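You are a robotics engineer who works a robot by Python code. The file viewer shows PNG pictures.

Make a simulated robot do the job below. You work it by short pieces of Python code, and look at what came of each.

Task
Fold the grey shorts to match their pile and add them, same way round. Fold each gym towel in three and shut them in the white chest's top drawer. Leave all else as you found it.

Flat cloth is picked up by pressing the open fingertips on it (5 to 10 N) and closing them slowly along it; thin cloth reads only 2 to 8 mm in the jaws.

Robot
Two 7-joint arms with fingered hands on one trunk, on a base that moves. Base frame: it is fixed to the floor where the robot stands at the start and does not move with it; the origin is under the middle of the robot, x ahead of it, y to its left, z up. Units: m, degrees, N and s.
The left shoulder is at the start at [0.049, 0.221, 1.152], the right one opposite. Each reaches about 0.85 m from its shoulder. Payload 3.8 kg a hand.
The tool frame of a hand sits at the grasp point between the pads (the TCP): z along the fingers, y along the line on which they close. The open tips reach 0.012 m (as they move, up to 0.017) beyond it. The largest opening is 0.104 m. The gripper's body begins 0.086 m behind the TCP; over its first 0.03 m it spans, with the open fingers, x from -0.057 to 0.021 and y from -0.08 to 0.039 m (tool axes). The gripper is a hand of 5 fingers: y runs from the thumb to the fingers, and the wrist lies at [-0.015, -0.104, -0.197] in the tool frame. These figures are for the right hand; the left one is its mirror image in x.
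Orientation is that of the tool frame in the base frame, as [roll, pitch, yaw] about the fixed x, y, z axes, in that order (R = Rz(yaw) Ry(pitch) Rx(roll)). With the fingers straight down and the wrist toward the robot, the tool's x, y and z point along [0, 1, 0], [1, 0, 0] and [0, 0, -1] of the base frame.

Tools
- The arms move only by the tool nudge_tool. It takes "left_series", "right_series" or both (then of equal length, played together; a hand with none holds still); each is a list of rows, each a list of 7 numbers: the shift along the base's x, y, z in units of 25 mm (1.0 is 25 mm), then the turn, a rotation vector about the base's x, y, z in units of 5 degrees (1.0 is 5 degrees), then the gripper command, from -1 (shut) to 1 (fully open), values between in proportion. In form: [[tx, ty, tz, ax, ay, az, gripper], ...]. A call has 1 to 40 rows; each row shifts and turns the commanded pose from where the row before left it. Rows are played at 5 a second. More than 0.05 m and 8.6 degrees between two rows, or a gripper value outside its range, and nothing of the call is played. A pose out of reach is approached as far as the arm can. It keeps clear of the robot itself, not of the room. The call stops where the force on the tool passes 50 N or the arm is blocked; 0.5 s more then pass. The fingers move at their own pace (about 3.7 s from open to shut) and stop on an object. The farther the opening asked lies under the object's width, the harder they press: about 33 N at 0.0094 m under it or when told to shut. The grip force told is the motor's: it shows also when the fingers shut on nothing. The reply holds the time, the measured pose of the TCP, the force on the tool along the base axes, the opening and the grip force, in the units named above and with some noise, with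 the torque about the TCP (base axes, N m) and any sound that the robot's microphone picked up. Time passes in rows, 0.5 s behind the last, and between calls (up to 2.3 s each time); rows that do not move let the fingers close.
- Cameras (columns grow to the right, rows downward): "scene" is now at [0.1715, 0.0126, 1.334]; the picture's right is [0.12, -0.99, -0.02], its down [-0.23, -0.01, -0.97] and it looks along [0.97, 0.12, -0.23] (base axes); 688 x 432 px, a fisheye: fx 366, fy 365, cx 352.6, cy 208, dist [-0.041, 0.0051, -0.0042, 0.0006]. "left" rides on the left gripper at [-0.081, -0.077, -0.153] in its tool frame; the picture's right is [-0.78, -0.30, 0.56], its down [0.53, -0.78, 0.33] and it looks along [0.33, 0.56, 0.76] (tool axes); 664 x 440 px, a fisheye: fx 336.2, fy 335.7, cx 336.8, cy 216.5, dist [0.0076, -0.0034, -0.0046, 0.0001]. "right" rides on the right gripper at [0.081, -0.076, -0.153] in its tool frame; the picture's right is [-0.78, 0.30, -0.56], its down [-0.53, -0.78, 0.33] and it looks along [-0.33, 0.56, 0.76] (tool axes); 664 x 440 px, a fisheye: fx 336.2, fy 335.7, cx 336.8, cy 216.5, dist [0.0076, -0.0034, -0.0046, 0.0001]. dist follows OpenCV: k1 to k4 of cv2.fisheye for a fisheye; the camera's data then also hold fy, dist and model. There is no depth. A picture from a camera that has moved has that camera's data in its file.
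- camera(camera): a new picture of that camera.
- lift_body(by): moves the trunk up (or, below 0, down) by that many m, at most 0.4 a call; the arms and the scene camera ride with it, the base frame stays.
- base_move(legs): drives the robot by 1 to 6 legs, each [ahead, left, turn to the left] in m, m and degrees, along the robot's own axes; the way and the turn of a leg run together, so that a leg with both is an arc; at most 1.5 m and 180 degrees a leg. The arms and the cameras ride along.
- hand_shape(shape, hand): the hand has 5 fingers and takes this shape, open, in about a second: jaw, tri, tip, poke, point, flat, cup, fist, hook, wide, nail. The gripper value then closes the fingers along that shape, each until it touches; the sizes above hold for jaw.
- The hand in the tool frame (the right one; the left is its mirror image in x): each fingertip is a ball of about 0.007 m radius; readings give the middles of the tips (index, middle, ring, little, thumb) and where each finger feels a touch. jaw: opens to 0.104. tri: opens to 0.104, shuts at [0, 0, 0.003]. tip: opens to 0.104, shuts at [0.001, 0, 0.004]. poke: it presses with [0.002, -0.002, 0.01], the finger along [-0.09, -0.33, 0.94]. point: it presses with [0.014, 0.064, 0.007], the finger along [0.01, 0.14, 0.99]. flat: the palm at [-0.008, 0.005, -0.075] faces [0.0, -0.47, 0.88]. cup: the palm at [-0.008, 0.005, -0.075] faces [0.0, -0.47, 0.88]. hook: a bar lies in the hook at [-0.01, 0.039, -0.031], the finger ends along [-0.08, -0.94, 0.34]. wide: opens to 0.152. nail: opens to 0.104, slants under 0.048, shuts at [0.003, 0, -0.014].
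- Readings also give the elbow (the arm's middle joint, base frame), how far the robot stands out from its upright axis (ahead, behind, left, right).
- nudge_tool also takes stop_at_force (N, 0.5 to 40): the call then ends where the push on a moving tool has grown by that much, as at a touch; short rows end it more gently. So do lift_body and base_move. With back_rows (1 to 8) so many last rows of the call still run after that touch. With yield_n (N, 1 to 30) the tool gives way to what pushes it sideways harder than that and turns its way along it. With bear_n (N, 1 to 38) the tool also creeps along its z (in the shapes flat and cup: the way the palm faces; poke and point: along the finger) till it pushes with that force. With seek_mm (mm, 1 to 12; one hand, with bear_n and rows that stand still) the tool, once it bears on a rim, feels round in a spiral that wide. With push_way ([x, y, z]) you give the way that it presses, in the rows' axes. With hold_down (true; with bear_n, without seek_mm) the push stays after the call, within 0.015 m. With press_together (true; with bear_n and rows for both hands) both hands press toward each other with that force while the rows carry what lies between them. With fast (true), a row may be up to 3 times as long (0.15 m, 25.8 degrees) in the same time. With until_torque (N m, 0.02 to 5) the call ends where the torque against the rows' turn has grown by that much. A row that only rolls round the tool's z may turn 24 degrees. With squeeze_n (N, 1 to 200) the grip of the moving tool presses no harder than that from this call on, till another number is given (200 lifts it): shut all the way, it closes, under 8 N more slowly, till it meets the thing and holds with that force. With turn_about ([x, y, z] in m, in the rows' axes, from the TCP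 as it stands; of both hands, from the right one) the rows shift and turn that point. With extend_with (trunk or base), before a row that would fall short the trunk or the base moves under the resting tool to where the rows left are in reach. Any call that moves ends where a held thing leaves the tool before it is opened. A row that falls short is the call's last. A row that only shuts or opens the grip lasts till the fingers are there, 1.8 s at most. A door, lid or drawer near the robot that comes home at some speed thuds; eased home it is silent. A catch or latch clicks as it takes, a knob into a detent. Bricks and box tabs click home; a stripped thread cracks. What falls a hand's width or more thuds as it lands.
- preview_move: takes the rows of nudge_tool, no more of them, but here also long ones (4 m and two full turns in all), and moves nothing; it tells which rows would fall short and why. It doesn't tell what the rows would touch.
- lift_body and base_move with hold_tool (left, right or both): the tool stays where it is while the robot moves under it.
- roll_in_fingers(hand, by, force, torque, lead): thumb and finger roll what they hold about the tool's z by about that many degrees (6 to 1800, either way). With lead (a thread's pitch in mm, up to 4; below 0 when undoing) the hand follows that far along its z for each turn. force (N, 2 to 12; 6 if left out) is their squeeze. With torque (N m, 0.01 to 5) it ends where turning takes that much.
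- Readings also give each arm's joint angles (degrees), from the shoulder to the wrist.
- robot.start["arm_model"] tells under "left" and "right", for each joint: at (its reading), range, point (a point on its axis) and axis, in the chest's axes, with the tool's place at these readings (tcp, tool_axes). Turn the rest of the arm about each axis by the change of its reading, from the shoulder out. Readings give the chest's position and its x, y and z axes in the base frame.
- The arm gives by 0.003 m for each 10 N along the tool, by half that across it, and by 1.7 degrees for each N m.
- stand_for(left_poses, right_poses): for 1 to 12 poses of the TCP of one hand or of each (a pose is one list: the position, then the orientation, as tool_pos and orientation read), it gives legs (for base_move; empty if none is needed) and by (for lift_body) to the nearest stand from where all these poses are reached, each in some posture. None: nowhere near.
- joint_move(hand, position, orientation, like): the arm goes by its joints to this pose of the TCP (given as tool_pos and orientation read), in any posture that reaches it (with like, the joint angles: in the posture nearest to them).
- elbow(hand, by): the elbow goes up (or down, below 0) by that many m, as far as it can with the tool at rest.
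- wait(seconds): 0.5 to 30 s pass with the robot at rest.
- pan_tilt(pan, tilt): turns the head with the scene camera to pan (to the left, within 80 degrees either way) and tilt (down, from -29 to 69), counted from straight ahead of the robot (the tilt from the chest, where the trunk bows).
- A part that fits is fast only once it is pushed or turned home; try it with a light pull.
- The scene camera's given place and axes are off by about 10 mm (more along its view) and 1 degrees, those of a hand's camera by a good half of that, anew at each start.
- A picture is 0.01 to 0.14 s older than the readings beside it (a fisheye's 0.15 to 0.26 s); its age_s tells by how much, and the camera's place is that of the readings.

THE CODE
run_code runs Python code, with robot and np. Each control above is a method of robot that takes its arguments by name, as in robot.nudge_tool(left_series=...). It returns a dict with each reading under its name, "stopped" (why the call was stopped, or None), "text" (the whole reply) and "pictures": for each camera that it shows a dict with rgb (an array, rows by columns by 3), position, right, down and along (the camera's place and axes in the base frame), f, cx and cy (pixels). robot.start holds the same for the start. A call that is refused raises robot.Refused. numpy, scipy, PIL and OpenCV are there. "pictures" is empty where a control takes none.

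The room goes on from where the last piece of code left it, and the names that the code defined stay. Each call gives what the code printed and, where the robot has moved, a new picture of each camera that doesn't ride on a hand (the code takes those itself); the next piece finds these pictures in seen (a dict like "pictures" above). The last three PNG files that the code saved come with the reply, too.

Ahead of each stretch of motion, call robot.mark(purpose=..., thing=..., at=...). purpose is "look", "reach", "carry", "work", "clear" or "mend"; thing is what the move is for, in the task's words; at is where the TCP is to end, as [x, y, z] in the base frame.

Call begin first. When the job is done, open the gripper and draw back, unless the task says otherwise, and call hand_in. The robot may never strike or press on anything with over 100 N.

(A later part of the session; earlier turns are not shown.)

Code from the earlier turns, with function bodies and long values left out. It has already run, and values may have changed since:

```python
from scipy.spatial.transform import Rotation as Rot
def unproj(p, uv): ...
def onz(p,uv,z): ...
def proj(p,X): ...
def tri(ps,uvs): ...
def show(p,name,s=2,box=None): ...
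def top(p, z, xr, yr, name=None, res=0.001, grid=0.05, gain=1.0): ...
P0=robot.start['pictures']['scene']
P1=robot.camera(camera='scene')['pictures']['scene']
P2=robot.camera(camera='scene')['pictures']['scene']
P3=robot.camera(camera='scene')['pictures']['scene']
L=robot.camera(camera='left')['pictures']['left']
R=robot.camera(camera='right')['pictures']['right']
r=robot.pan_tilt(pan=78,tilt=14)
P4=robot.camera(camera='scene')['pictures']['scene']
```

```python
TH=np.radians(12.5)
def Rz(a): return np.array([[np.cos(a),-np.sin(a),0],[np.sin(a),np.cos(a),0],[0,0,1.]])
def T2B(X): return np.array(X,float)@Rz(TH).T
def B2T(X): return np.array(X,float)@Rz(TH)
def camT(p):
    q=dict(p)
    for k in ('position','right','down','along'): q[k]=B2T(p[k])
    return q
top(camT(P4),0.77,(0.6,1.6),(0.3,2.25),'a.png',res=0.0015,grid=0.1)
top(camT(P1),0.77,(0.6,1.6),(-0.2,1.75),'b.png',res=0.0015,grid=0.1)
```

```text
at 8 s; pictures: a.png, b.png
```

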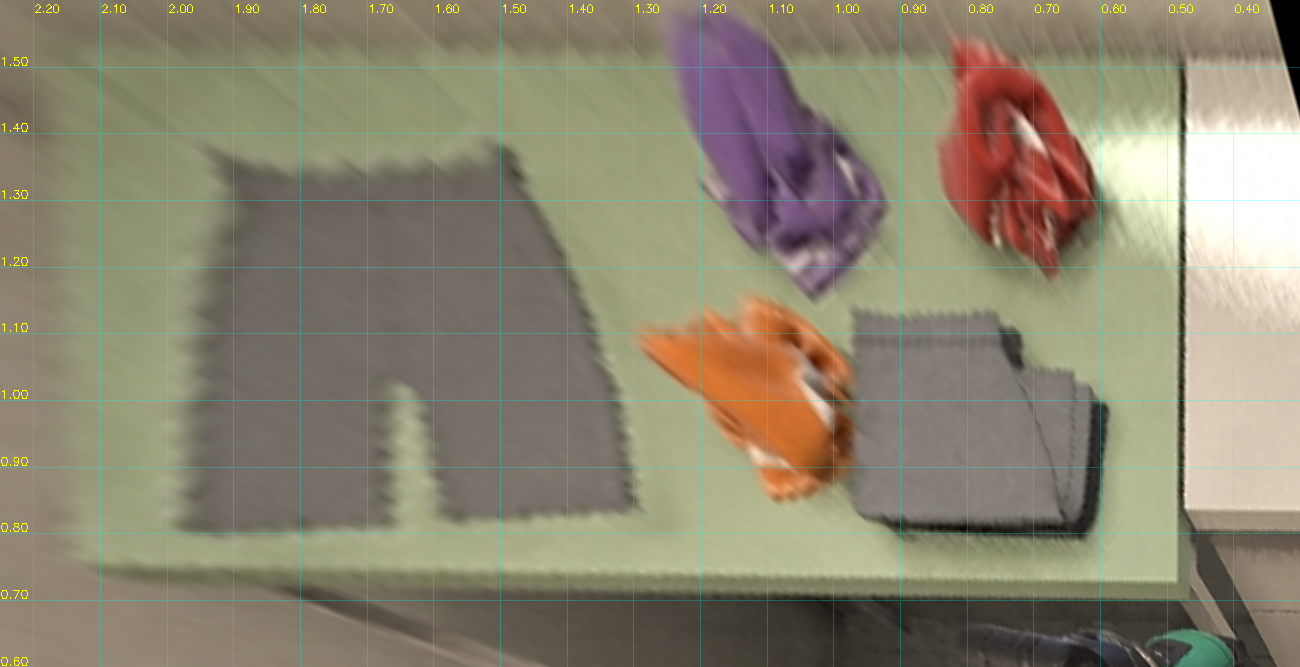

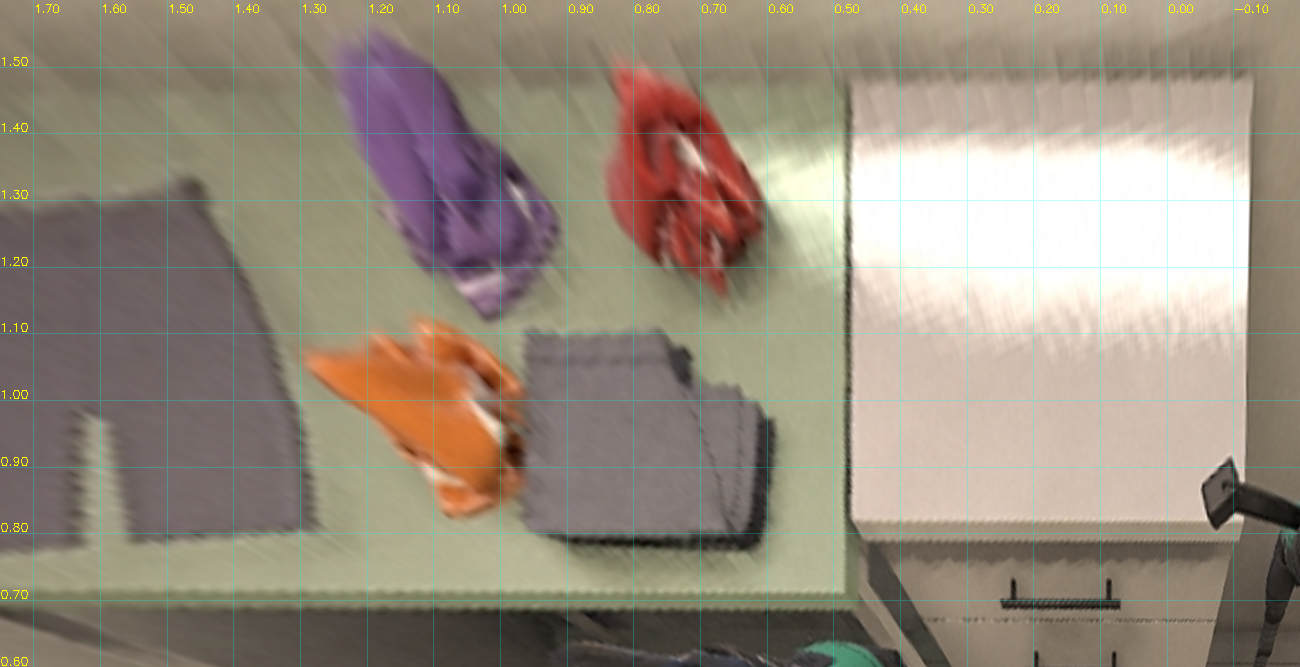

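```python
from scipy.spatial.transform import Slerp
np.set_printoptions(precision=3,suppress=True,linewidth=160)
S={'r':r}
R0=np.array([[0,1,0],[1,0,0],[0,0,-1.]])  # columns = tool axes, fingers down
def ori(yaw=0,tilt=0,roll=0):
    # table frame. yaw: heading of tool y (thumb->fingers); tilt: fingers lean toward +tool y; roll: fingers lean toward left of tool y
    return Rz(np.radians(yaw))@Rot.from_euler('y',-tilt,degrees=True).as_matrix()@Rot.from_euler('x',roll,degrees=True).as_matrix()@R0
def pose(h):
    r=S['r']; p=B2T(r[h+'_tool_pos']); R=Rz(-TH)@Rot.from_euler('xyz',r[h+'_orientation'],degrees=True).as_matrix()
    return p,R
G={'left':1.0,'right':1.0}
def gap2g(w): return float(np.clip(w/0.104*2-1,-1,1))
def base():
    x,y,h=S['r']['robot x, y, heading']; q=B2T([x,y,0]); return np.array([q[0],q[1],h-np.degrees(TH)])
def rep(r=None):
    r=r or S['r']
    print('t',r['clock'],'stopped',r['stopped'],'base',base(),'out',r['stands out'],'chest',B2T(r['chest position']))
    for h in ('left','right'):
        p,R=pose(h)
        print(' ',h,p,'y',R[:,1].round(2),'z',R[:,2].round(2),'F',B2T(r[h+'_ft_force']).round(1),'gap',r[h+'_finger_gap'],'gf',r[h+'_gripper_force'],'el',B2T(r[h+'_elbow']),'q',np.round(r[h+'_joint angles']).astype(int))
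    known=('clock','left_','right_','trunk travel','robot x','stands out','chest','head pan')
    ex=[l for l in r['text'].split('\n') if not l.startswith(known) or 'touch' in l]
    if ex: print('  ',' | '.join(ex))
def do(f,quiet=False,**k):
    r=getattr(robot,f)(**k); S['r']=r
    if not quiet: rep(r)
    return r
def mkrows(wps,step=0.035,astep=7.0,start=None):
    # wps: {hand:[(pos,R,grip[,nmin]),...]} table frame; segments are synchronised over the hands
    hs=list(wps); cur={h:(start[h] if start else pose(h)+(G[h],)) for h in hs}; rows={h:[] for h in hs}
    for i in range(len(wps[hs[0]])):
        n=1; tg={}
        for h in hs:
            w=wps[h][i]; p0,Q0,g0=cur[h]
            p=p0 if w[0] is None else np.array(w[0],float); Q=Q0 if w[1] is None else w[1]; g=g0 if w[2] is None else w[2]
            rv=Rot.from_matrix(Q@Q0.T).as_rotvec(); tg[h]=(p,Q,g,rv)
            n=max(n,int(np.ceil(np.linalg.norm(p-p0)/step-1e-6)),int(np.ceil(np.degrees(np.linalg.norm(rv))/astep-1e-6)),w[3] if len(w)>3 else 1)
        for h in hs:
            p0,Q0,g0=cur[h]; p,Q,g,rv=tg[h]
            for j in range(n):
                rows[h].append([*(T2B(p-p0)/n/0.025),*(np.degrees(T2B(rv))/n/5),g0+(g-g0)*(j+1)/n])
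            cur[h]=(p,Q,g)
    return {h:[[float(x) for x in row] for row in rows[h]] for h in hs}
def prev(wps,**k):
    rows=mkrows(wps,step=k.pop('step',0.08),astep=k.pop('astep',20))
    r=robot.preview_move(**{h+'_series':rows[h] for h in rows}); print(r['text']); return r
def go(wps,step=0.035,astep=7.0,quiet=False,**k):
    rows=mkrows(wps,step,astep); n=len(next(iter(rows.values())))
    for a in range(0,n,40):
        r=do('nudge_tool',quiet=True,**{h+'_series':rows[h][a:a+40] for h in rows},**k)
        for h in rows: G[h]=rows[h][a:a+40][-1][6]
        if r['stopped']: break
    if not quiet: rep()
    return r
def mark(p,t,at): robot.mark(purpose=p,thing=t,at=[float(x) for x in T2B(at)])
def cam(c='scene'): return camT(robot.camera(camera=c)['pictures'][c])
def leg(n,t,h):
    b=base(); d=Rz(-np.radians(b[2]))@np.array([n-b[0],t-b[1],0]); a=np.radians(h-b[2])
    if abs(a)>1e-4:  # arc
        M=np.array([[np.sin(a),-(1-np.cos(a))],[1-np.cos(a),np.sin(a)]])/a
        d[:2]=np.linalg.solve(M,d[:2])
    return [float(d[0]),float(d[1]),float(np.degrees(a))]
rep()
w={'left':[(B2T([0.35,0.38,0.98]),ori(-12.5),1.0)],'right':[(B2T([0.35,-0.38,0.98]),ori(-12.5),1.0)]}
prev(w)
print(leg(0.28,0.9,0))
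```

```text
t 7.8 stopped None base [  0.001  -0.001 -12.5  ] out [0.67, 0.32, 0.46, 0.35] chest [ 0.009 -0.002  1.157]
  left [0.412 0.31  0.879] y [ 0.98 -0.22 -0.01] z [-0.01 -0.01 -1.  ] F [0.  0.  0.1] gap 0.1036 gf 0.0 el [0.019 0.389 0.936] q [-25  30  43 140  51 -82   0]
  right [ 0.585 -0.124  0.846] y [ 0.98 -0.21  0.01] z [ 0.01 -0.   -1.  ] F [ 0.2  0.1 -0.2] gap 0.1036 gf 0.2 el [ 0.236 -0.336  1.016] q [ 68  16 -68  83  27 -78  60]
every row is in reach
left fingertips at the last pose, as now bent (base frame): [[0.408, 0.374, 0.977], [0.409, 0.391, 0.976], [0.41, 0.408, 0.98], [0.407, 0.423, 0.999], [0.291, 0.38, 0.978]]
right fingertips at the last pose, as now bent (base frame): [[0.408, -0.374, 0.977], [0.409, -0.391, 0.976], [0.409, -0.408, 0.98], [0.407, -0.423, 0.999], [0.291, -0.38, 0.978]]
[0.179218289241151, 0.9280416518834925, 12.5]
at 8 s; pictures: scene
```

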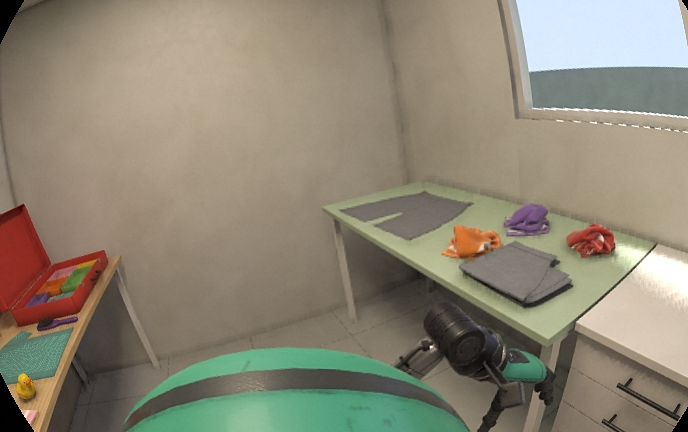

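```python
mark('reach','grey shorts',[0.63,1.28,0.98])
go(w,step=0.045)
do('base_move',legs=[leg(0.30,0.92,0)])
do('pan_tilt',pan=5,tilt=36,quiet=True)
P5=cam(); show(P5,'a.png')
top(P5,0.77,(0.65,1.55),(0.3,2.1),'b.png',res=0.0013,grid=0.1)
```

```text
t 10.6 stopped None base [  0.001  -0.001 -12.5  ] out [0.43, 0.32, 0.51, 0.54] chest [ 0.01  -0.002  1.157]
  left [0.424 0.296 0.98 ] y [ 0.98 -0.22 -0.  ] z [-0. -0. -1.] F [ 0.2 -0.  -0.1] gap 0.1036 gf 0.1 el [0.095 0.43  0.962] q [-13  44  47 141  62 -97  12]
  right [ 0.26  -0.447  0.981] y [ 0.98 -0.22  0.  ] z [-0. -0. -1.] F [ 0.3 -0.4 -0.3] gap 0.104 gf 0.1 el [-0.165 -0.446  1.255] q [ 62 126 -58 141  87 -41  28]
   left joints allow a turn about the tool's z of: [130.0, -10.0] | right joints allow a turn about the tool's z of: [10.0, -140.0]
t 15.9 stopped None base [ 0.314  0.915 -1.7  ] out [0.43, 0.36, 0.51, 0.54] chest [0.326 0.916 1.157]
  left [0.678 1.287 0.98 ] y [ 1.   -0.03 -0.  ] z [-0.  0. -1.] F [-0.  -0.1 -0.1] gap 0.1036 gf 0.0 el [0.329 1.357 0.962] q [-12  44  47 141  62 -97  12]
  right [0.656 0.526 0.98 ] y [ 1.   -0.03  0.  ] z [ 0. -0. -1.] F [ 0.6 -0.1 -0.3] gap 0.104 gf 0.0 el [0.238 0.448 1.255] q [ 62 126 -58 141  87 -41  28]
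at 18 s; pictures: scene, a.png, b.png
```

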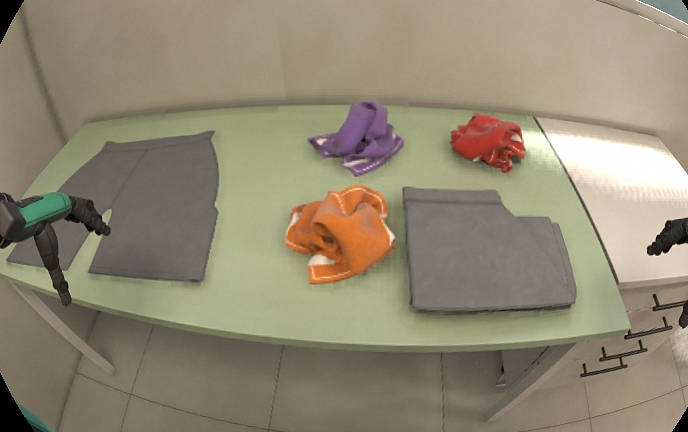

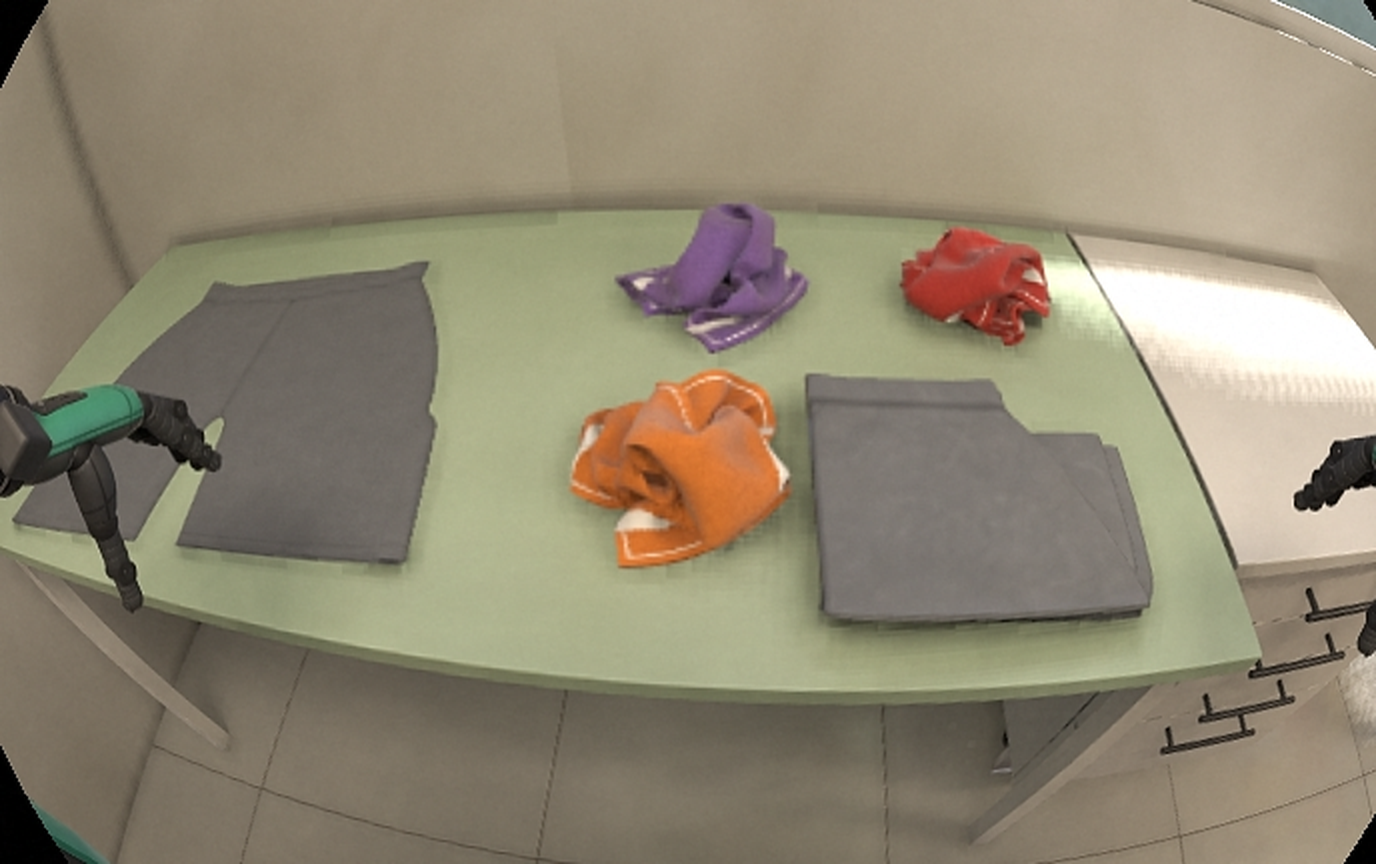

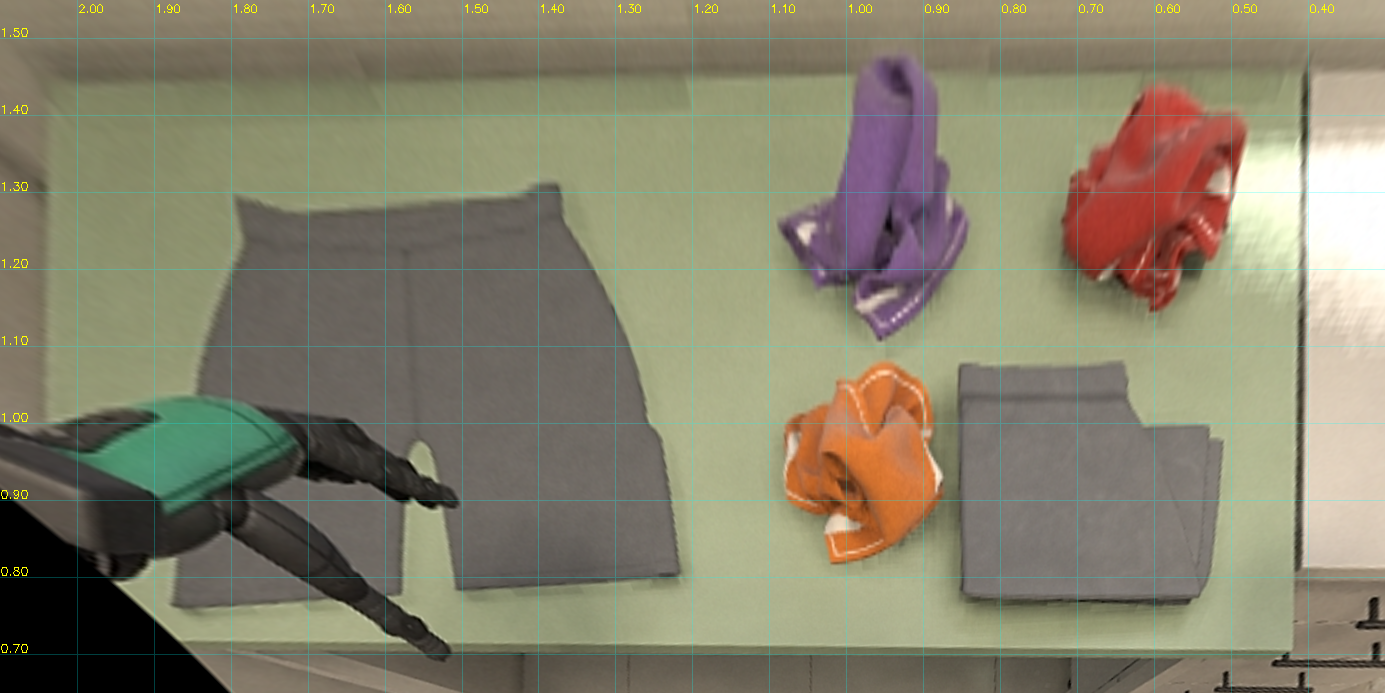

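```python
L5=cam('left');R5=cam('right');show(L5,'l.png',2);show(R5,'r.png',2)
show(P5,'a.png',5,(380,160,640,345))
print(P5['position'])
for z in (0.77,0.79,0.80,0.81):
    print(z, onz(camT(P1),[(377,229),(482,129),(141,144)],z)[:,:2].tolist(), onz(P5,[(630,329),(533,116)],z)[:,:2].tolist())
print(tri([camT(P1),P5],[(377,229),(630,329)]))
print(tri([camT(P4),P5],[(409.5,239),(202.5,281)]))
```

```text
[0.474 0.921 1.28 ]
0.77 [[0.7118231970935316, 0.4790926752660025], [1.464791552473468, 0.4766185159694879], [0.713990014722924, 2.0436619421274655]] [[0.702630614987036, 0.4236607736622563], [1.4592750203505653, 0.4024855599130672]]
0.79 [[0.6902101966331617, 0.46286681557798875], [1.4146516205722972, 0.4604863921896581], [0.6922949222894761, 1.9681608686920955]] [[0.6936412975324817, 0.4431761579622069], [1.4205842542065692, 0.4228321596693158]]
0.8 [[0.6794036964029767, 0.4547538857339819], [1.389581654621712, 0.45242033029974316], [0.6814473760727522, 1.9304103319744108]] [[0.6891466388052045, 0.45293385011218223], [1.4012388711345711, 0.4330054595474401]]
0.81 [[0.6685971961727917, 0.446640955889975], [1.3645116886711264, 0.4443542684098282], [0.6705998298560282, 1.8926597952567255]] [[0.6846519800779274, 0.4626915422621576], [1.3818934880625728, 0.4431787594255644]]
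(array([0.685, 0.456, 0.8  ]), [1.6923614751644684, 2.2233754331404794])
(array([0.771, 1.184, 0.824]), [0.7870010443518384, 1.733282467368521])
at 18 s; pictures: l.png, r.png, a.png
```

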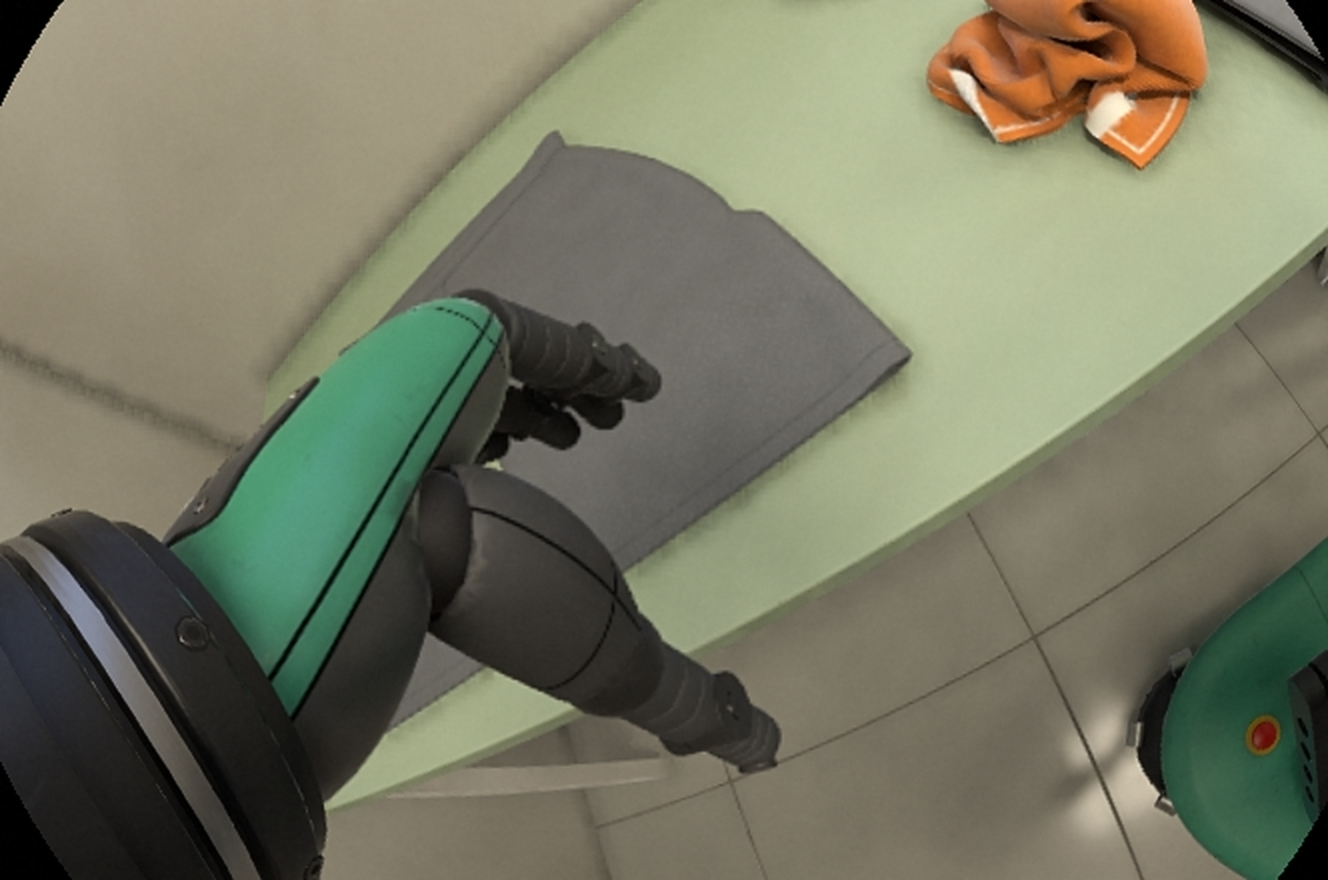

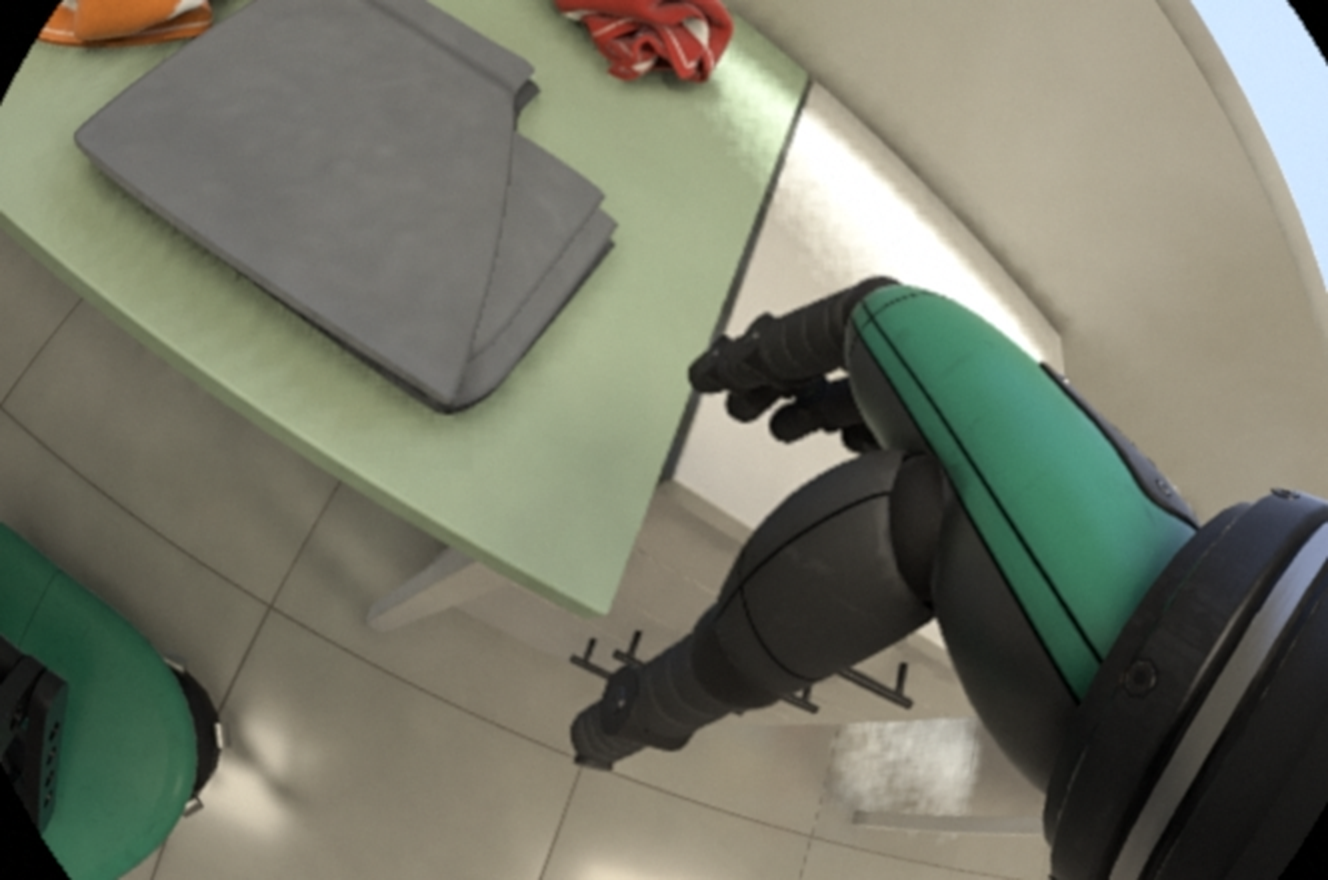

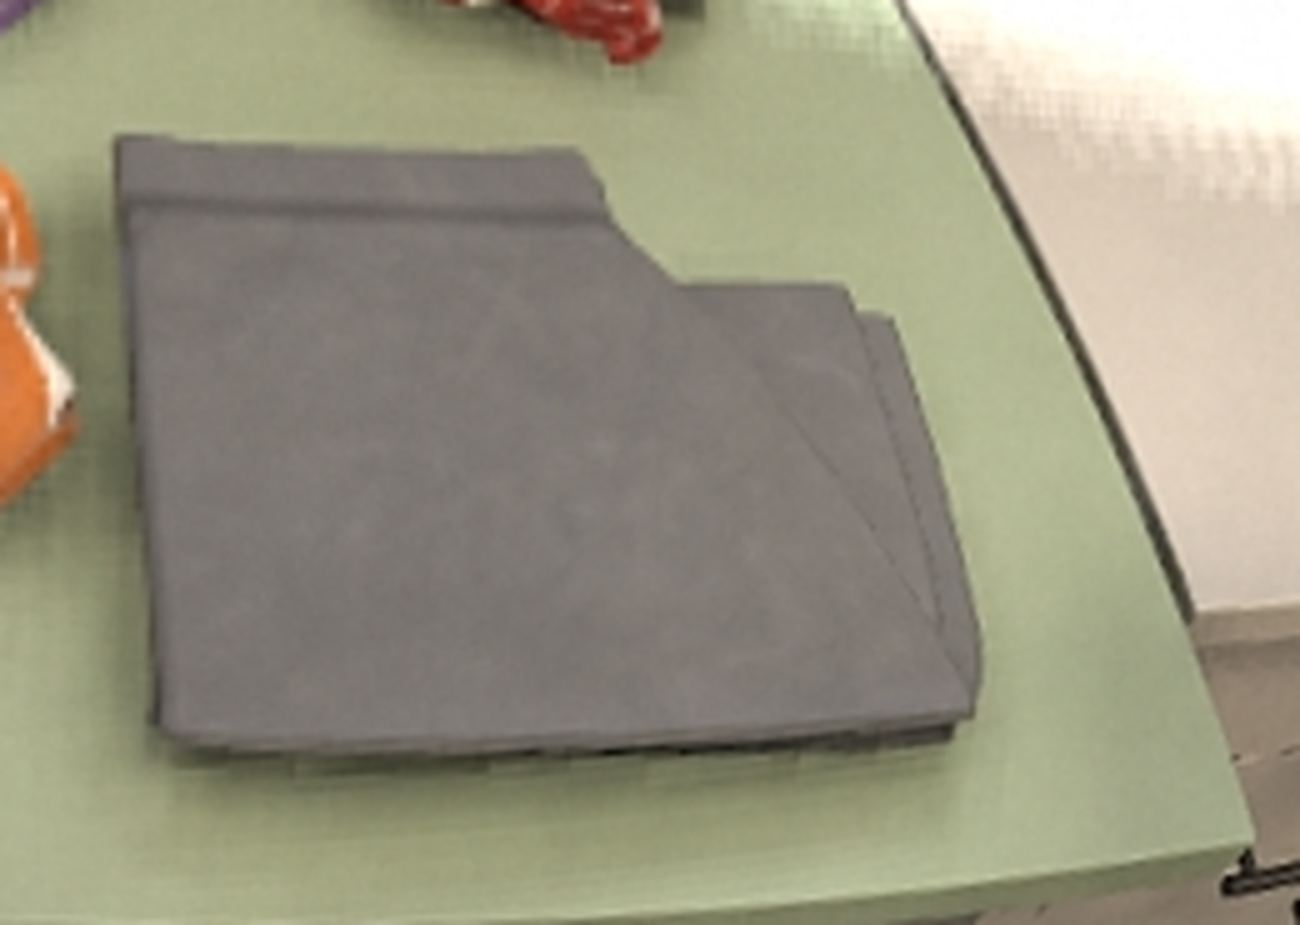

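```python
def c5(u,v): return (380+u/5-0.4,160+v/5-0.4)
def h2(u,v): return (u/2-0.25,v/2-0.25)
print('table corner',tri([P5,R5],[c5(1252,838),h2(607,609)]))
print('table back corner',tri([P5,R5],[(532.5,116),h2(808,76)]))
print('hem corner',tri([P5,L5],[h2(406,562),h2(911,356)]))
print('waist corner',tri([P5,L5],[h2(429,262),h2(556,130)]))
print('orange corner',tri([P5,L5],[h2(619,567),h2(1141,168)]))
print('pile NL',tri([P5,R5],[c5(165,735),h2(76,137)]))
print('pile NR',tri([P5,R5],[c5(972,712),h2(450,404)]))
print('pile waist R',tri([P5,R5],[c5(580,150),h2(531,67)]))
print('pile hem R',tri([P5,R5],[c5(846,286),h2(604,195)]))
print('wheel',onz(L5,[h2(1128,735)],0.08),onz(R5,[h2(228,737)],0.08), base())
top(R5,0.83,(0.7,1.2),(0.4,1.0),'a.png',res=0.0007,grid=0.05,gain=1.4)
top(P5,0.83,(0.7,1.2),(0.4,1.0),'b.png',res=0.0007,grid=0.05,gain=1.4)
```

```text
table corner (array([0.688, 0.466, 0.814]), [0.9311330643218977, 1.6146181999121572])
table back corner (array([1.38 , 0.446, 0.81 ]), [0.18511305775869347, 0.226044487015814])
hem corner (array([0.787, 1.197, 0.802]), [1.960021569870616, 3.0446108588640675])
waist corner (array([1.225, 1.328, 0.822]), [0.32133171666750926, 0.4272589055786783])
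orange corner (array([0.798, 1.014, 0.803]), [1.3735347138349596, 1.8980311545308228])
pile NL (array([0.743, 0.857, 0.834]), [1.8893787897160956, 2.5662821869939147])
pile NR (array([0.737, 0.592, 0.837]), [0.046226442666405285, 0.09398210742769528])
pile waist R (array([1.001, 0.676, 0.836]), [0.05042465683895076, 0.07263016884827142])
pile hem R (array([0.931, 0.577, 0.833]), [0.04798646406231662, 0.0804312719460341])
wheel [[0.485 1.188 0.08 ]] [[0.473 0.626 0.08 ]] [ 0.315  0.915 -1.7  ]
at 18 s; pictures: a.png, b.png
```

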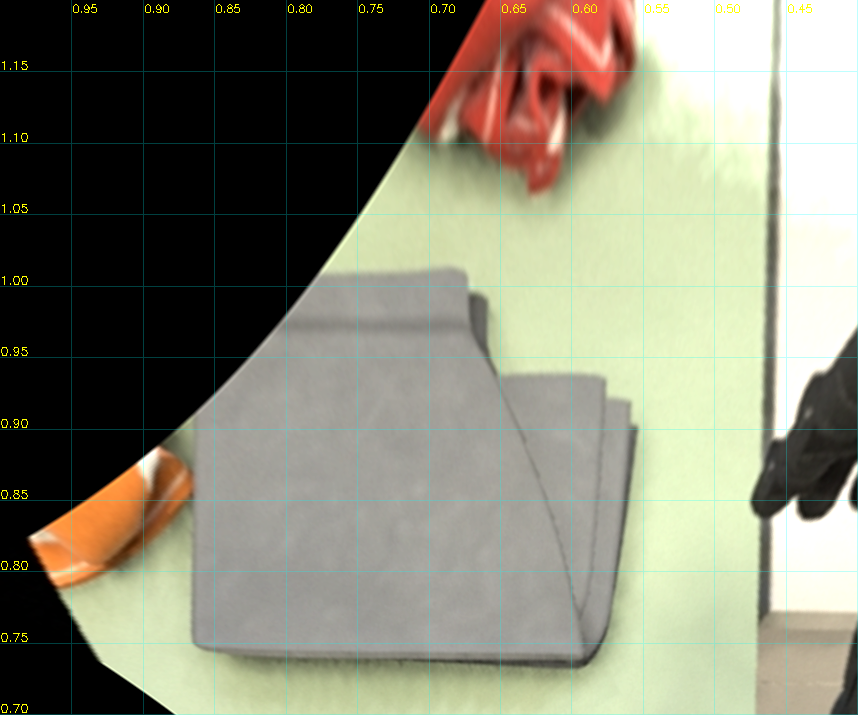

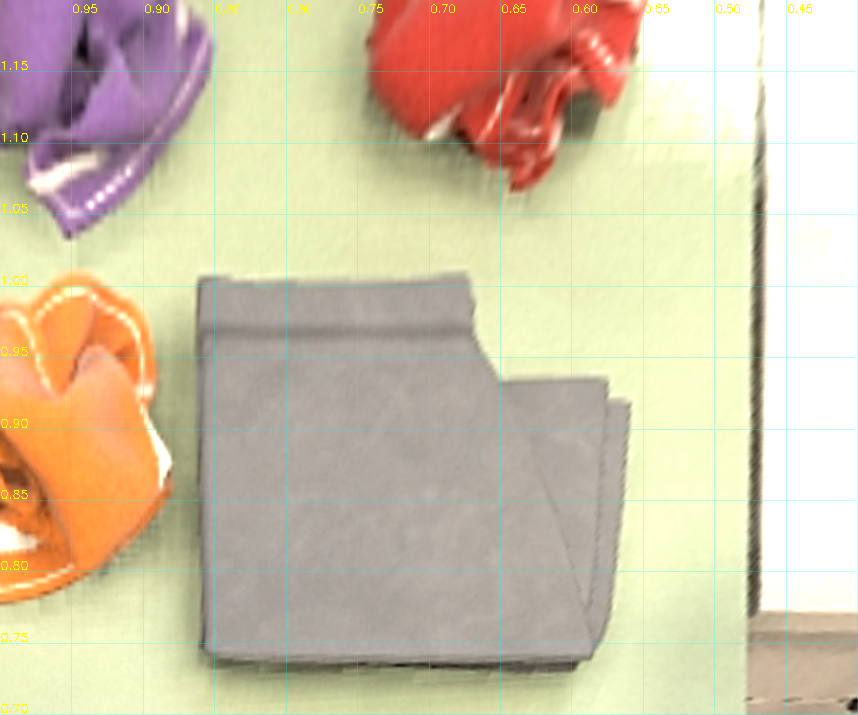

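```python
ZT=0.808
top(P5,ZT,(0.65,1.42),(1.05,2.0),'a.png',res=0.0008,grid=0.05,gain=1.4)
top(L5,ZT,(0.65,1.42),(1.05,2.0),'b.png',res=0.0008,grid=0.05,gain=1.4)
def eul(R): return [float(x) for x in Rot.from_matrix(Rz(TH)@R).as_euler('xyz',degrees=True)]
def PB(p,R): return [float(x) for x in T2B(p)]+eul(R)
def stand(**k):
    r=robot.stand_for(**{h+'_poses':[PB(*x) for x in v] for h,v in k.items()}); print(r['text']); return r
x=stand(left=[([1.2,1.70,0.81],ori(0,15)),([1.22,1.36,0.82],ori(0,15))],right=[([0.78,1.78,0.81],ori(60,0)),([0.8,1.23,0.82],ori(60,0))])
print({k:v for k,v in x.items() if k!='text'})
```

```text
legs: [[0.225, 0.525, 0.0], [0.0, 0.0, -90.0]]
by: 0.0
{'stopped': None, 'legs': [[0.225, 0.525, 0.0], [0.0, 0.0, -90.0]], 'by': 0.0, 'pictures': {}}
at 18 s; pictures: scene, a.png, b.png
```

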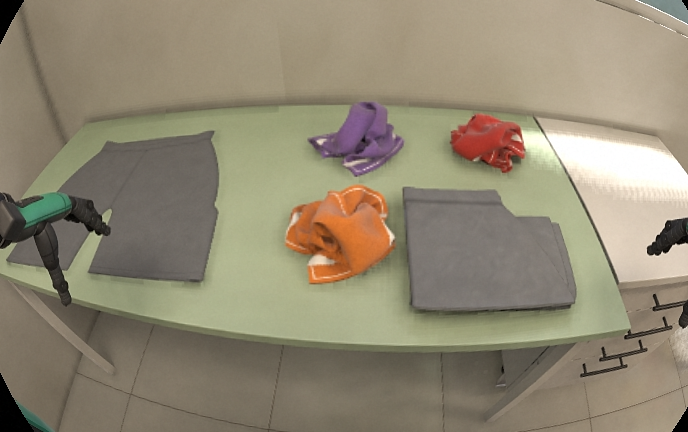

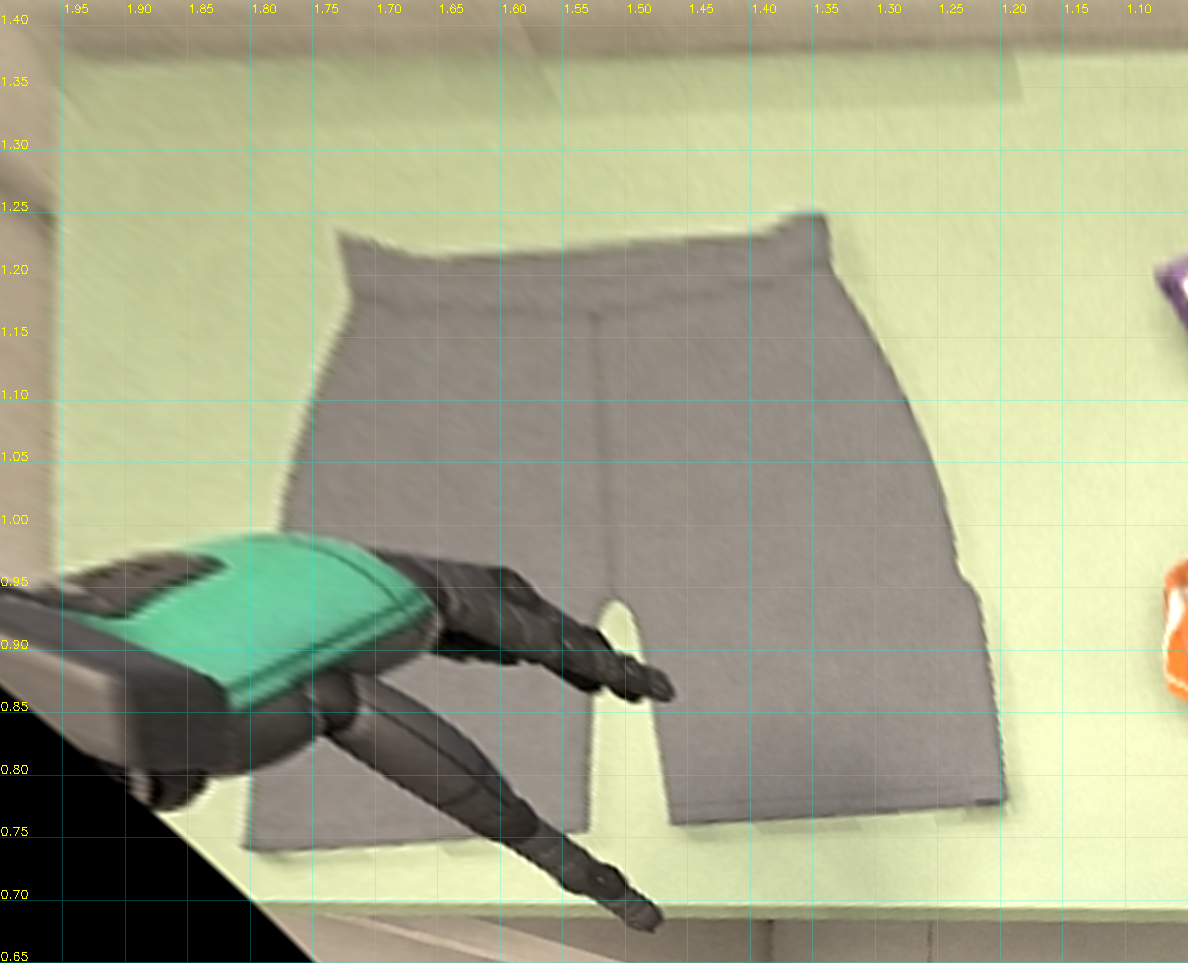

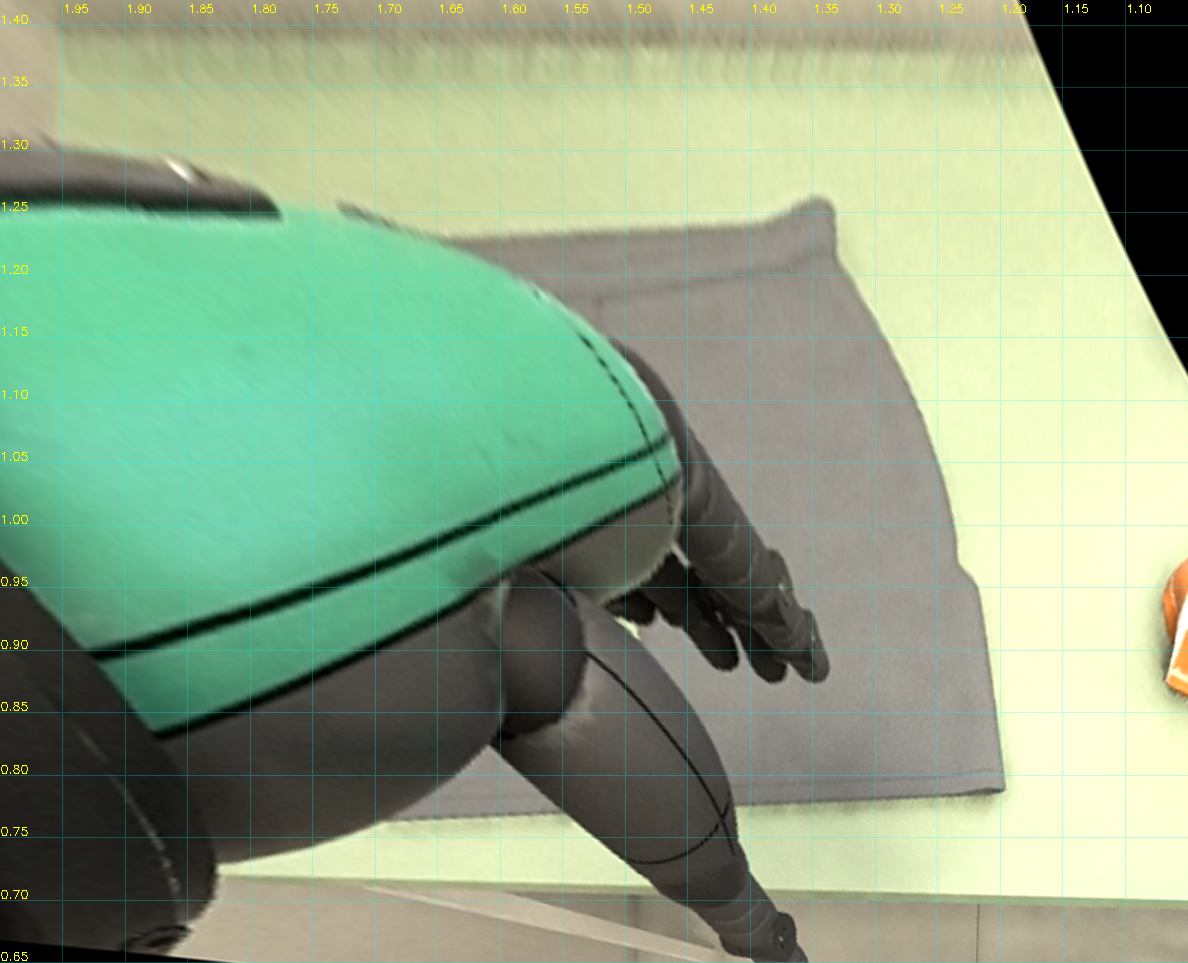

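```python
from scipy.optimize import least_squares
AM=robot.start['arm_model']
def rodr(a,t):
    K=np.array([[0,-a[2],a[1]],[a[2],0,-a[0]],[-a[1],a[0],0]]); return np.eye(3)+np.sin(t)*K+(1-np.cos(t))*K@K
_AM={h:dict(at=np.array(AM[h]['at']),pt=np.array(AM[h]['point']),ax=np.array(AM[h]['axis'])/np.linalg.norm(AM[h]['axis'],axis=1)[:,None],tcp=np.array(AM[h]['tcp']),R=np.array(AM[h]['tool_axes']).T,rng=np.array(AM[h]['range'])) for h in AM}
def fk(h,q):
    m=_AM[h]; R=np.eye(3); t=np.zeros(3); pts=[];axs=[]
    for i in range(7):
        pts.append(R@m['pt'][i]+t); axs.append(R@m['ax'][i])
        Ri=rodr(m['ax'][i],np.radians(q[i]-m['at'][i])); ti=m['pt'][i]-Ri@m['pt'][i]
        t=R@ti+t; R=R@Ri
    return R@m['tcp']+t,R@m['R'],np.array(pts),np.array(axs)
def chest(b=None,dz=0):
    r=S['r']; c=B2T(r['chest position']); A=B2T(np.array(r['chest axes'])).T
    if b is None: return c+[0,0,dz],A
    b0=base(); Q=Rz(np.radians(b[2]-b0[2]))
    return Q@(c-[b0[0],b0[1],0])+[b[0],b[1],dz],Q@A
QN={'left':np.array([20,30,20,90,40,-70,0.]),'right':np.array([20,30,-20,90,-40,-70,0.])}
def ik(h,p,R,ch,q0=None,wq=0.0003,marg=3):
    c,A=ch; pc=A.T@(np.array(p)-c); Rc=A.T@R; m=_AM[h]
    q0=QN[h] if q0 is None else np.array(q0,float)
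    lo=m['rng'][:,0]+marg; hi=m['rng'][:,1]-marg
    def f(q):
        a,B,_,_=fk(h,q); return np.r_[(a-pc)*10,Rot.from_matrix(B@Rc.T).as_rotvec()*2,(q-q0)*wq]
    def J(q):
        a,B,pts,axs=fk(h,q); k=np.pi/180
        return np.vstack([np.cross(axs,a-pts).T*10*k,axs.T*2*k,np.eye(7)*wq])
    s=least_squares(f,np.clip(q0,lo+.1,hi-.1),jac=J,bounds=(lo,hi),max_nfev=60)
    a,B,pts,_=fk(h,s.x)
    return s.x,np.linalg.norm(a-pc),np.degrees(np.linalg.norm(Rot.from_matrix(B@Rc.T).as_rotvec())),pts@A.T+c
for h in ('left','right'):
    a,B,pts,_=fk(h,S['r'][h+'_joint angles']); c,A=chest(); print(A@a+c,pose(h)[0])
    print(ik(h,*pose(h),chest())[:3])
def segd(a,b,c,d):
    s=np.linspace(0,1,12)[:,None]; P=a+(b-a)*s; Q=c+(d-c)*s
    return np.linalg.norm(P[:,None]-Q[None],axis=2).min()
def links(h,p,R,pts):
    sx=1 if h=='right' else -1
    camp=p+R@np.array([0.081*sx,-0.076,-0.153]); kn=p+R@np.array([-0.015*sx,0,-0.08])
    return [(pts[1],pts[3],0.055),(pts[3],pts[5],0.045),(pts[5],kn,0.045),(kn,np.array(p),0.04),(camp,camp,0.03)]
def check(b,seq,dz=0,verbose=True,q0=None):
    ch=chest(b,dz); q=dict(q0 or QN); worst=[0,0,9]
    for st in seq:
        Ls={};s=''
        for h,(p,R) in st.items():
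            q[h],e,ea,pts=ik(h,p,R,ch,q[h]); Ls[h]=links(h,np.array(p),R,pts)
            worst[0]=max(worst[0],e);worst[1]=max(worst[1],ea)
            s+=' %s e%.3f a%.1f q%s el%s'%(h[0],e,ea,np.round(q[h]).astype(int),pts[3].round(2))
        if len(Ls)==2:
            d=min(segd(a[0],a[1],c[0],c[1])-a[2]-c[2] for a in Ls['left'] for c in Ls['right']); worst[2]=min(worst[2],d); s+=' clr %.3f'%d
        if verbose: print(s)
    return np.round(worst,3)
for b,yl,yr in [((0.44,1.55,-30),-30,30),((0.44,1.6,-20),-30,60),((0.44,1.65,-45),-45,0),((0.44,1.72,-45),-45,0)]:
    seq=[{'left':([1.19,1.695,0.81],ori(yl)),'right':([0.775,1.775,0.81],ori(yr))},{'left':([1.2,1.525,0.96],ori(yl,10)),'right':([0.79,1.5,1.03],ori(yr))},{'left':([1.21,1.355,0.83],ori(yl,15)),'right':([0.81,1.222,0.83],ori(yr))}]
    print(b,check(b,seq))
for b,yl,yr in [((0.44,1.5,30),-30,30),((0.44,1.4,30),-30,30),((0.44,1.35,45),0,45)]:
    seq=[{'right':([1.19,1.695,0.81],ori(yr)),'left':([0.775,1.775,0.81],ori(yl))},{'right':([1.2,1.525,0.96],ori(yr,10)),'left':([0.79,1.5,1.03],ori(yl))},{'right':([1.21,1.355,0.83],ori(yr,15)),'left':([0.81,1.222,0.83],ori(yl-30))}]
    print(b,check(b,seq))
```

```text
[0.678 1.287 0.98 ] [0.678 1.287 0.98 ]
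(array([   2.816,   31.574,   41.495,  141.   ,   51.5  , -109.87 ,    3.239]), np.float64(0.00017167413136438302), np.float64(0.05032597799209547))
[0.656 0.526 0.981] [0.656 0.526 0.981]
(array([   5.196,   29.602,   40.775,  141.   ,   49.462, -112.   ,    1.69 ]), np.float64(0.0003655394456623807), np.float64(0.10011993228799054))
 l e0.000 a0.0 q[ 31  36  10  73  40 -70 -19] el[0.79 1.81 0.95] r e0.018 a5.5 q[ 38 -20 -90  89   8 -72  40] el[0.55 1.38 0.92] clr -0.024
 l e0.000 a0.0 q[ 49  25  -1  83  26 -77  -2] el[0.83 1.73 0.97] r e0.000 a0.0 q[  56   -4  -49  122   40 -110   22] el[0.6  1.26 0.97] clr 0.118
 l e0.000 a0.0 q[ 55   7 -12  52   8 -46   7] el[0.81 1.63 0.98] r e0.000 a0.0 q[ 29  28 -24 108  53 -81 -26] el[0.42 1.16 0.92] clr 0.216
(0.44, 1.55, -30) [ 0.018  5.533 -0.024]
 l e0.000 a0.0 q[ 48  21  -3  62  30 -67 -19] el[0.79 1.82 0.96] r e0.000 a0.0 q[ 15 -20 -60  95   8 -81 -18] el[0.5  1.48 0.89] clr -0.013
 l e0.000 a0.0 q[ 63   8 -11  64  17 -71  -3] el[0.81 1.74 1.01] r e0.000 a0.0 q[  51    8  -30  124   62 -112   -7] el[0.61 1.28 0.96] clr 0.140
 l e0.018 a2.9 q[ 77 -11 -21  11   6 -26  12] el[0.8  1.63 1.08] r e0.000 a0.0 q[ 27  31  -5  97  69 -97 -62] el[0.47 1.2  0.92] clr 0.208
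(0.44, 1.6, -20) [ 0.018  2.856 -0.013]
 l e0.000 a0.0 q[ 17  41  24  80  49 -72 -26] el[0.82 1.87 0.94] r e0.010 a3.2 q[ 21 -20 -90  94 -14 -85  46] el[0.45 1.51 0.89] clr -0.006
 l e0.000 a0.0 q[ 43  34   8  84  36 -78 -10] el[0.87 1.78 0.97] r e0.000 a0.0 q[  58   -6  -51  118   31 -112   32] el[0.53 1.33 0.98] clr 0.121
 l e0.000 a0.0 q[ 54  16  -4  50  22 -46 -10] el[0.85 1.67 0.98] r e0.000 a0.0 q[ 44  19 -36  91  42 -73  -8] el[0.4  1.27 0.94] clr 0.242
(0.44, 1.65, -45) [ 0.01   3.197 -0.006]
 l e0.000 a0.0 q[ 25  38  15  79  43 -71 -20] el[0.83 1.91 0.94] r e0.000 a0.0 q[ -2 -20 -73 100 -29 -81  19] el[0.39 1.64 0.89] clr 0.001
 l e0.000 a0.0 q[ 51  28   1  77  29 -75  -7] el[0.87 1.8  0.99] r e0.000 a0.0 q[  54   -3  -41  117   31 -112   20] el[0.51 1.39 0.97] clr 0.176
 l e0.002 a0.3 q[ 77   8  -8  12  21 -29 -13] el[0.86 1.67 1.07] r e0.000 a0.0 q[ 46  15 -25  79  42 -75 -22] el[0.42 1.34 0.95] clr 0.242
(0.44, 1.72, -45) [0.002 0.293 0.001]
 r e0.000 a0.0 q[ 65   0   1  35  -1 -56  -1] el[0.82 1.47 1.02] l e0.000 a0.0 q[ 18  23 -23 118  44 -82 -24] el[0.39 1.85 0.89] clr 0.233
 r e0.000 a0.0 q[ 51  12  13  82  13 -81 -14] el[0.81 1.38 0.96] l e0.000 a0.0 q[  53  -15  -52  117   30 -112   21] el[0.6  1.74 0.97] clr 0.035
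 r e0.000 a0.0 q[ 33  19  33  77  32 -67 -39] el[0.77 1.31 0.92] l e0.050 a12.9 q[ 52 -20 -90  83  37 -50  12] el[0.6  1.7  0.96] clr -0.070
(0.44, 1.5, 30) [ 0.05  12.928 -0.07 ]
 r e0.025 a5.4 q[ 78  -7  -6  11  -5 -39  12] el[0.82 1.41 1.08] l e0.000 a0.0 q[ 21  26 -12 108  54 -84 -37] el[0.39 1.77 0.9 ] clr 0.241
 r e0.000 a0.0 q[ 58   8   2  72   8 -75  -4] el[0.82 1.32 0.99] l e0.000 a0.0 q[  53   -1  -41  124   41 -112   14] el[0.58 1.71 0.96] clr 0.092
 r e0.000 a0.0 q[ 34  17  19  79  26 -61 -25] el[0.77 1.23 0.92] l e0.001 a0.4 q[ 64 -20 -89  81  51 -60  10] el[0.63 1.62 1.01] clr -0.078
(0.44, 1.4, 30) [ 0.025  5.406 -0.078]
 r e0.011 a2.5 q[ 78   7   5  11   4 -43 -11] el[0.86 1.41 1.08] l e0.000 a0.0 q[ 31  12 -22  98  33 -79 -18] el[0.38 1.68 0.9 ] clr 0.251
 r e0.000 a0.0 q[ 52  17  17  79  17 -81 -20] el[0.85 1.32 0.97] l e0.000 a0.0 q[  58   -7  -51  117   30 -112   31] el[0.52 1.66 0.98] clr 0.099
 r e0.000 a0.0 q[ 29  19  41  82  35 -72 -44] el[0.8  1.24 0.91] l e0.013 a3.9 q[ 48 -20 -90  91  24 -69  29] el[0.53 1.57 0.95] clr -0.082
(0.44, 1.35, 45) [ 0.013  3.942 -0.082]
at 18 s; pictures: none, as the robot has not moved
```

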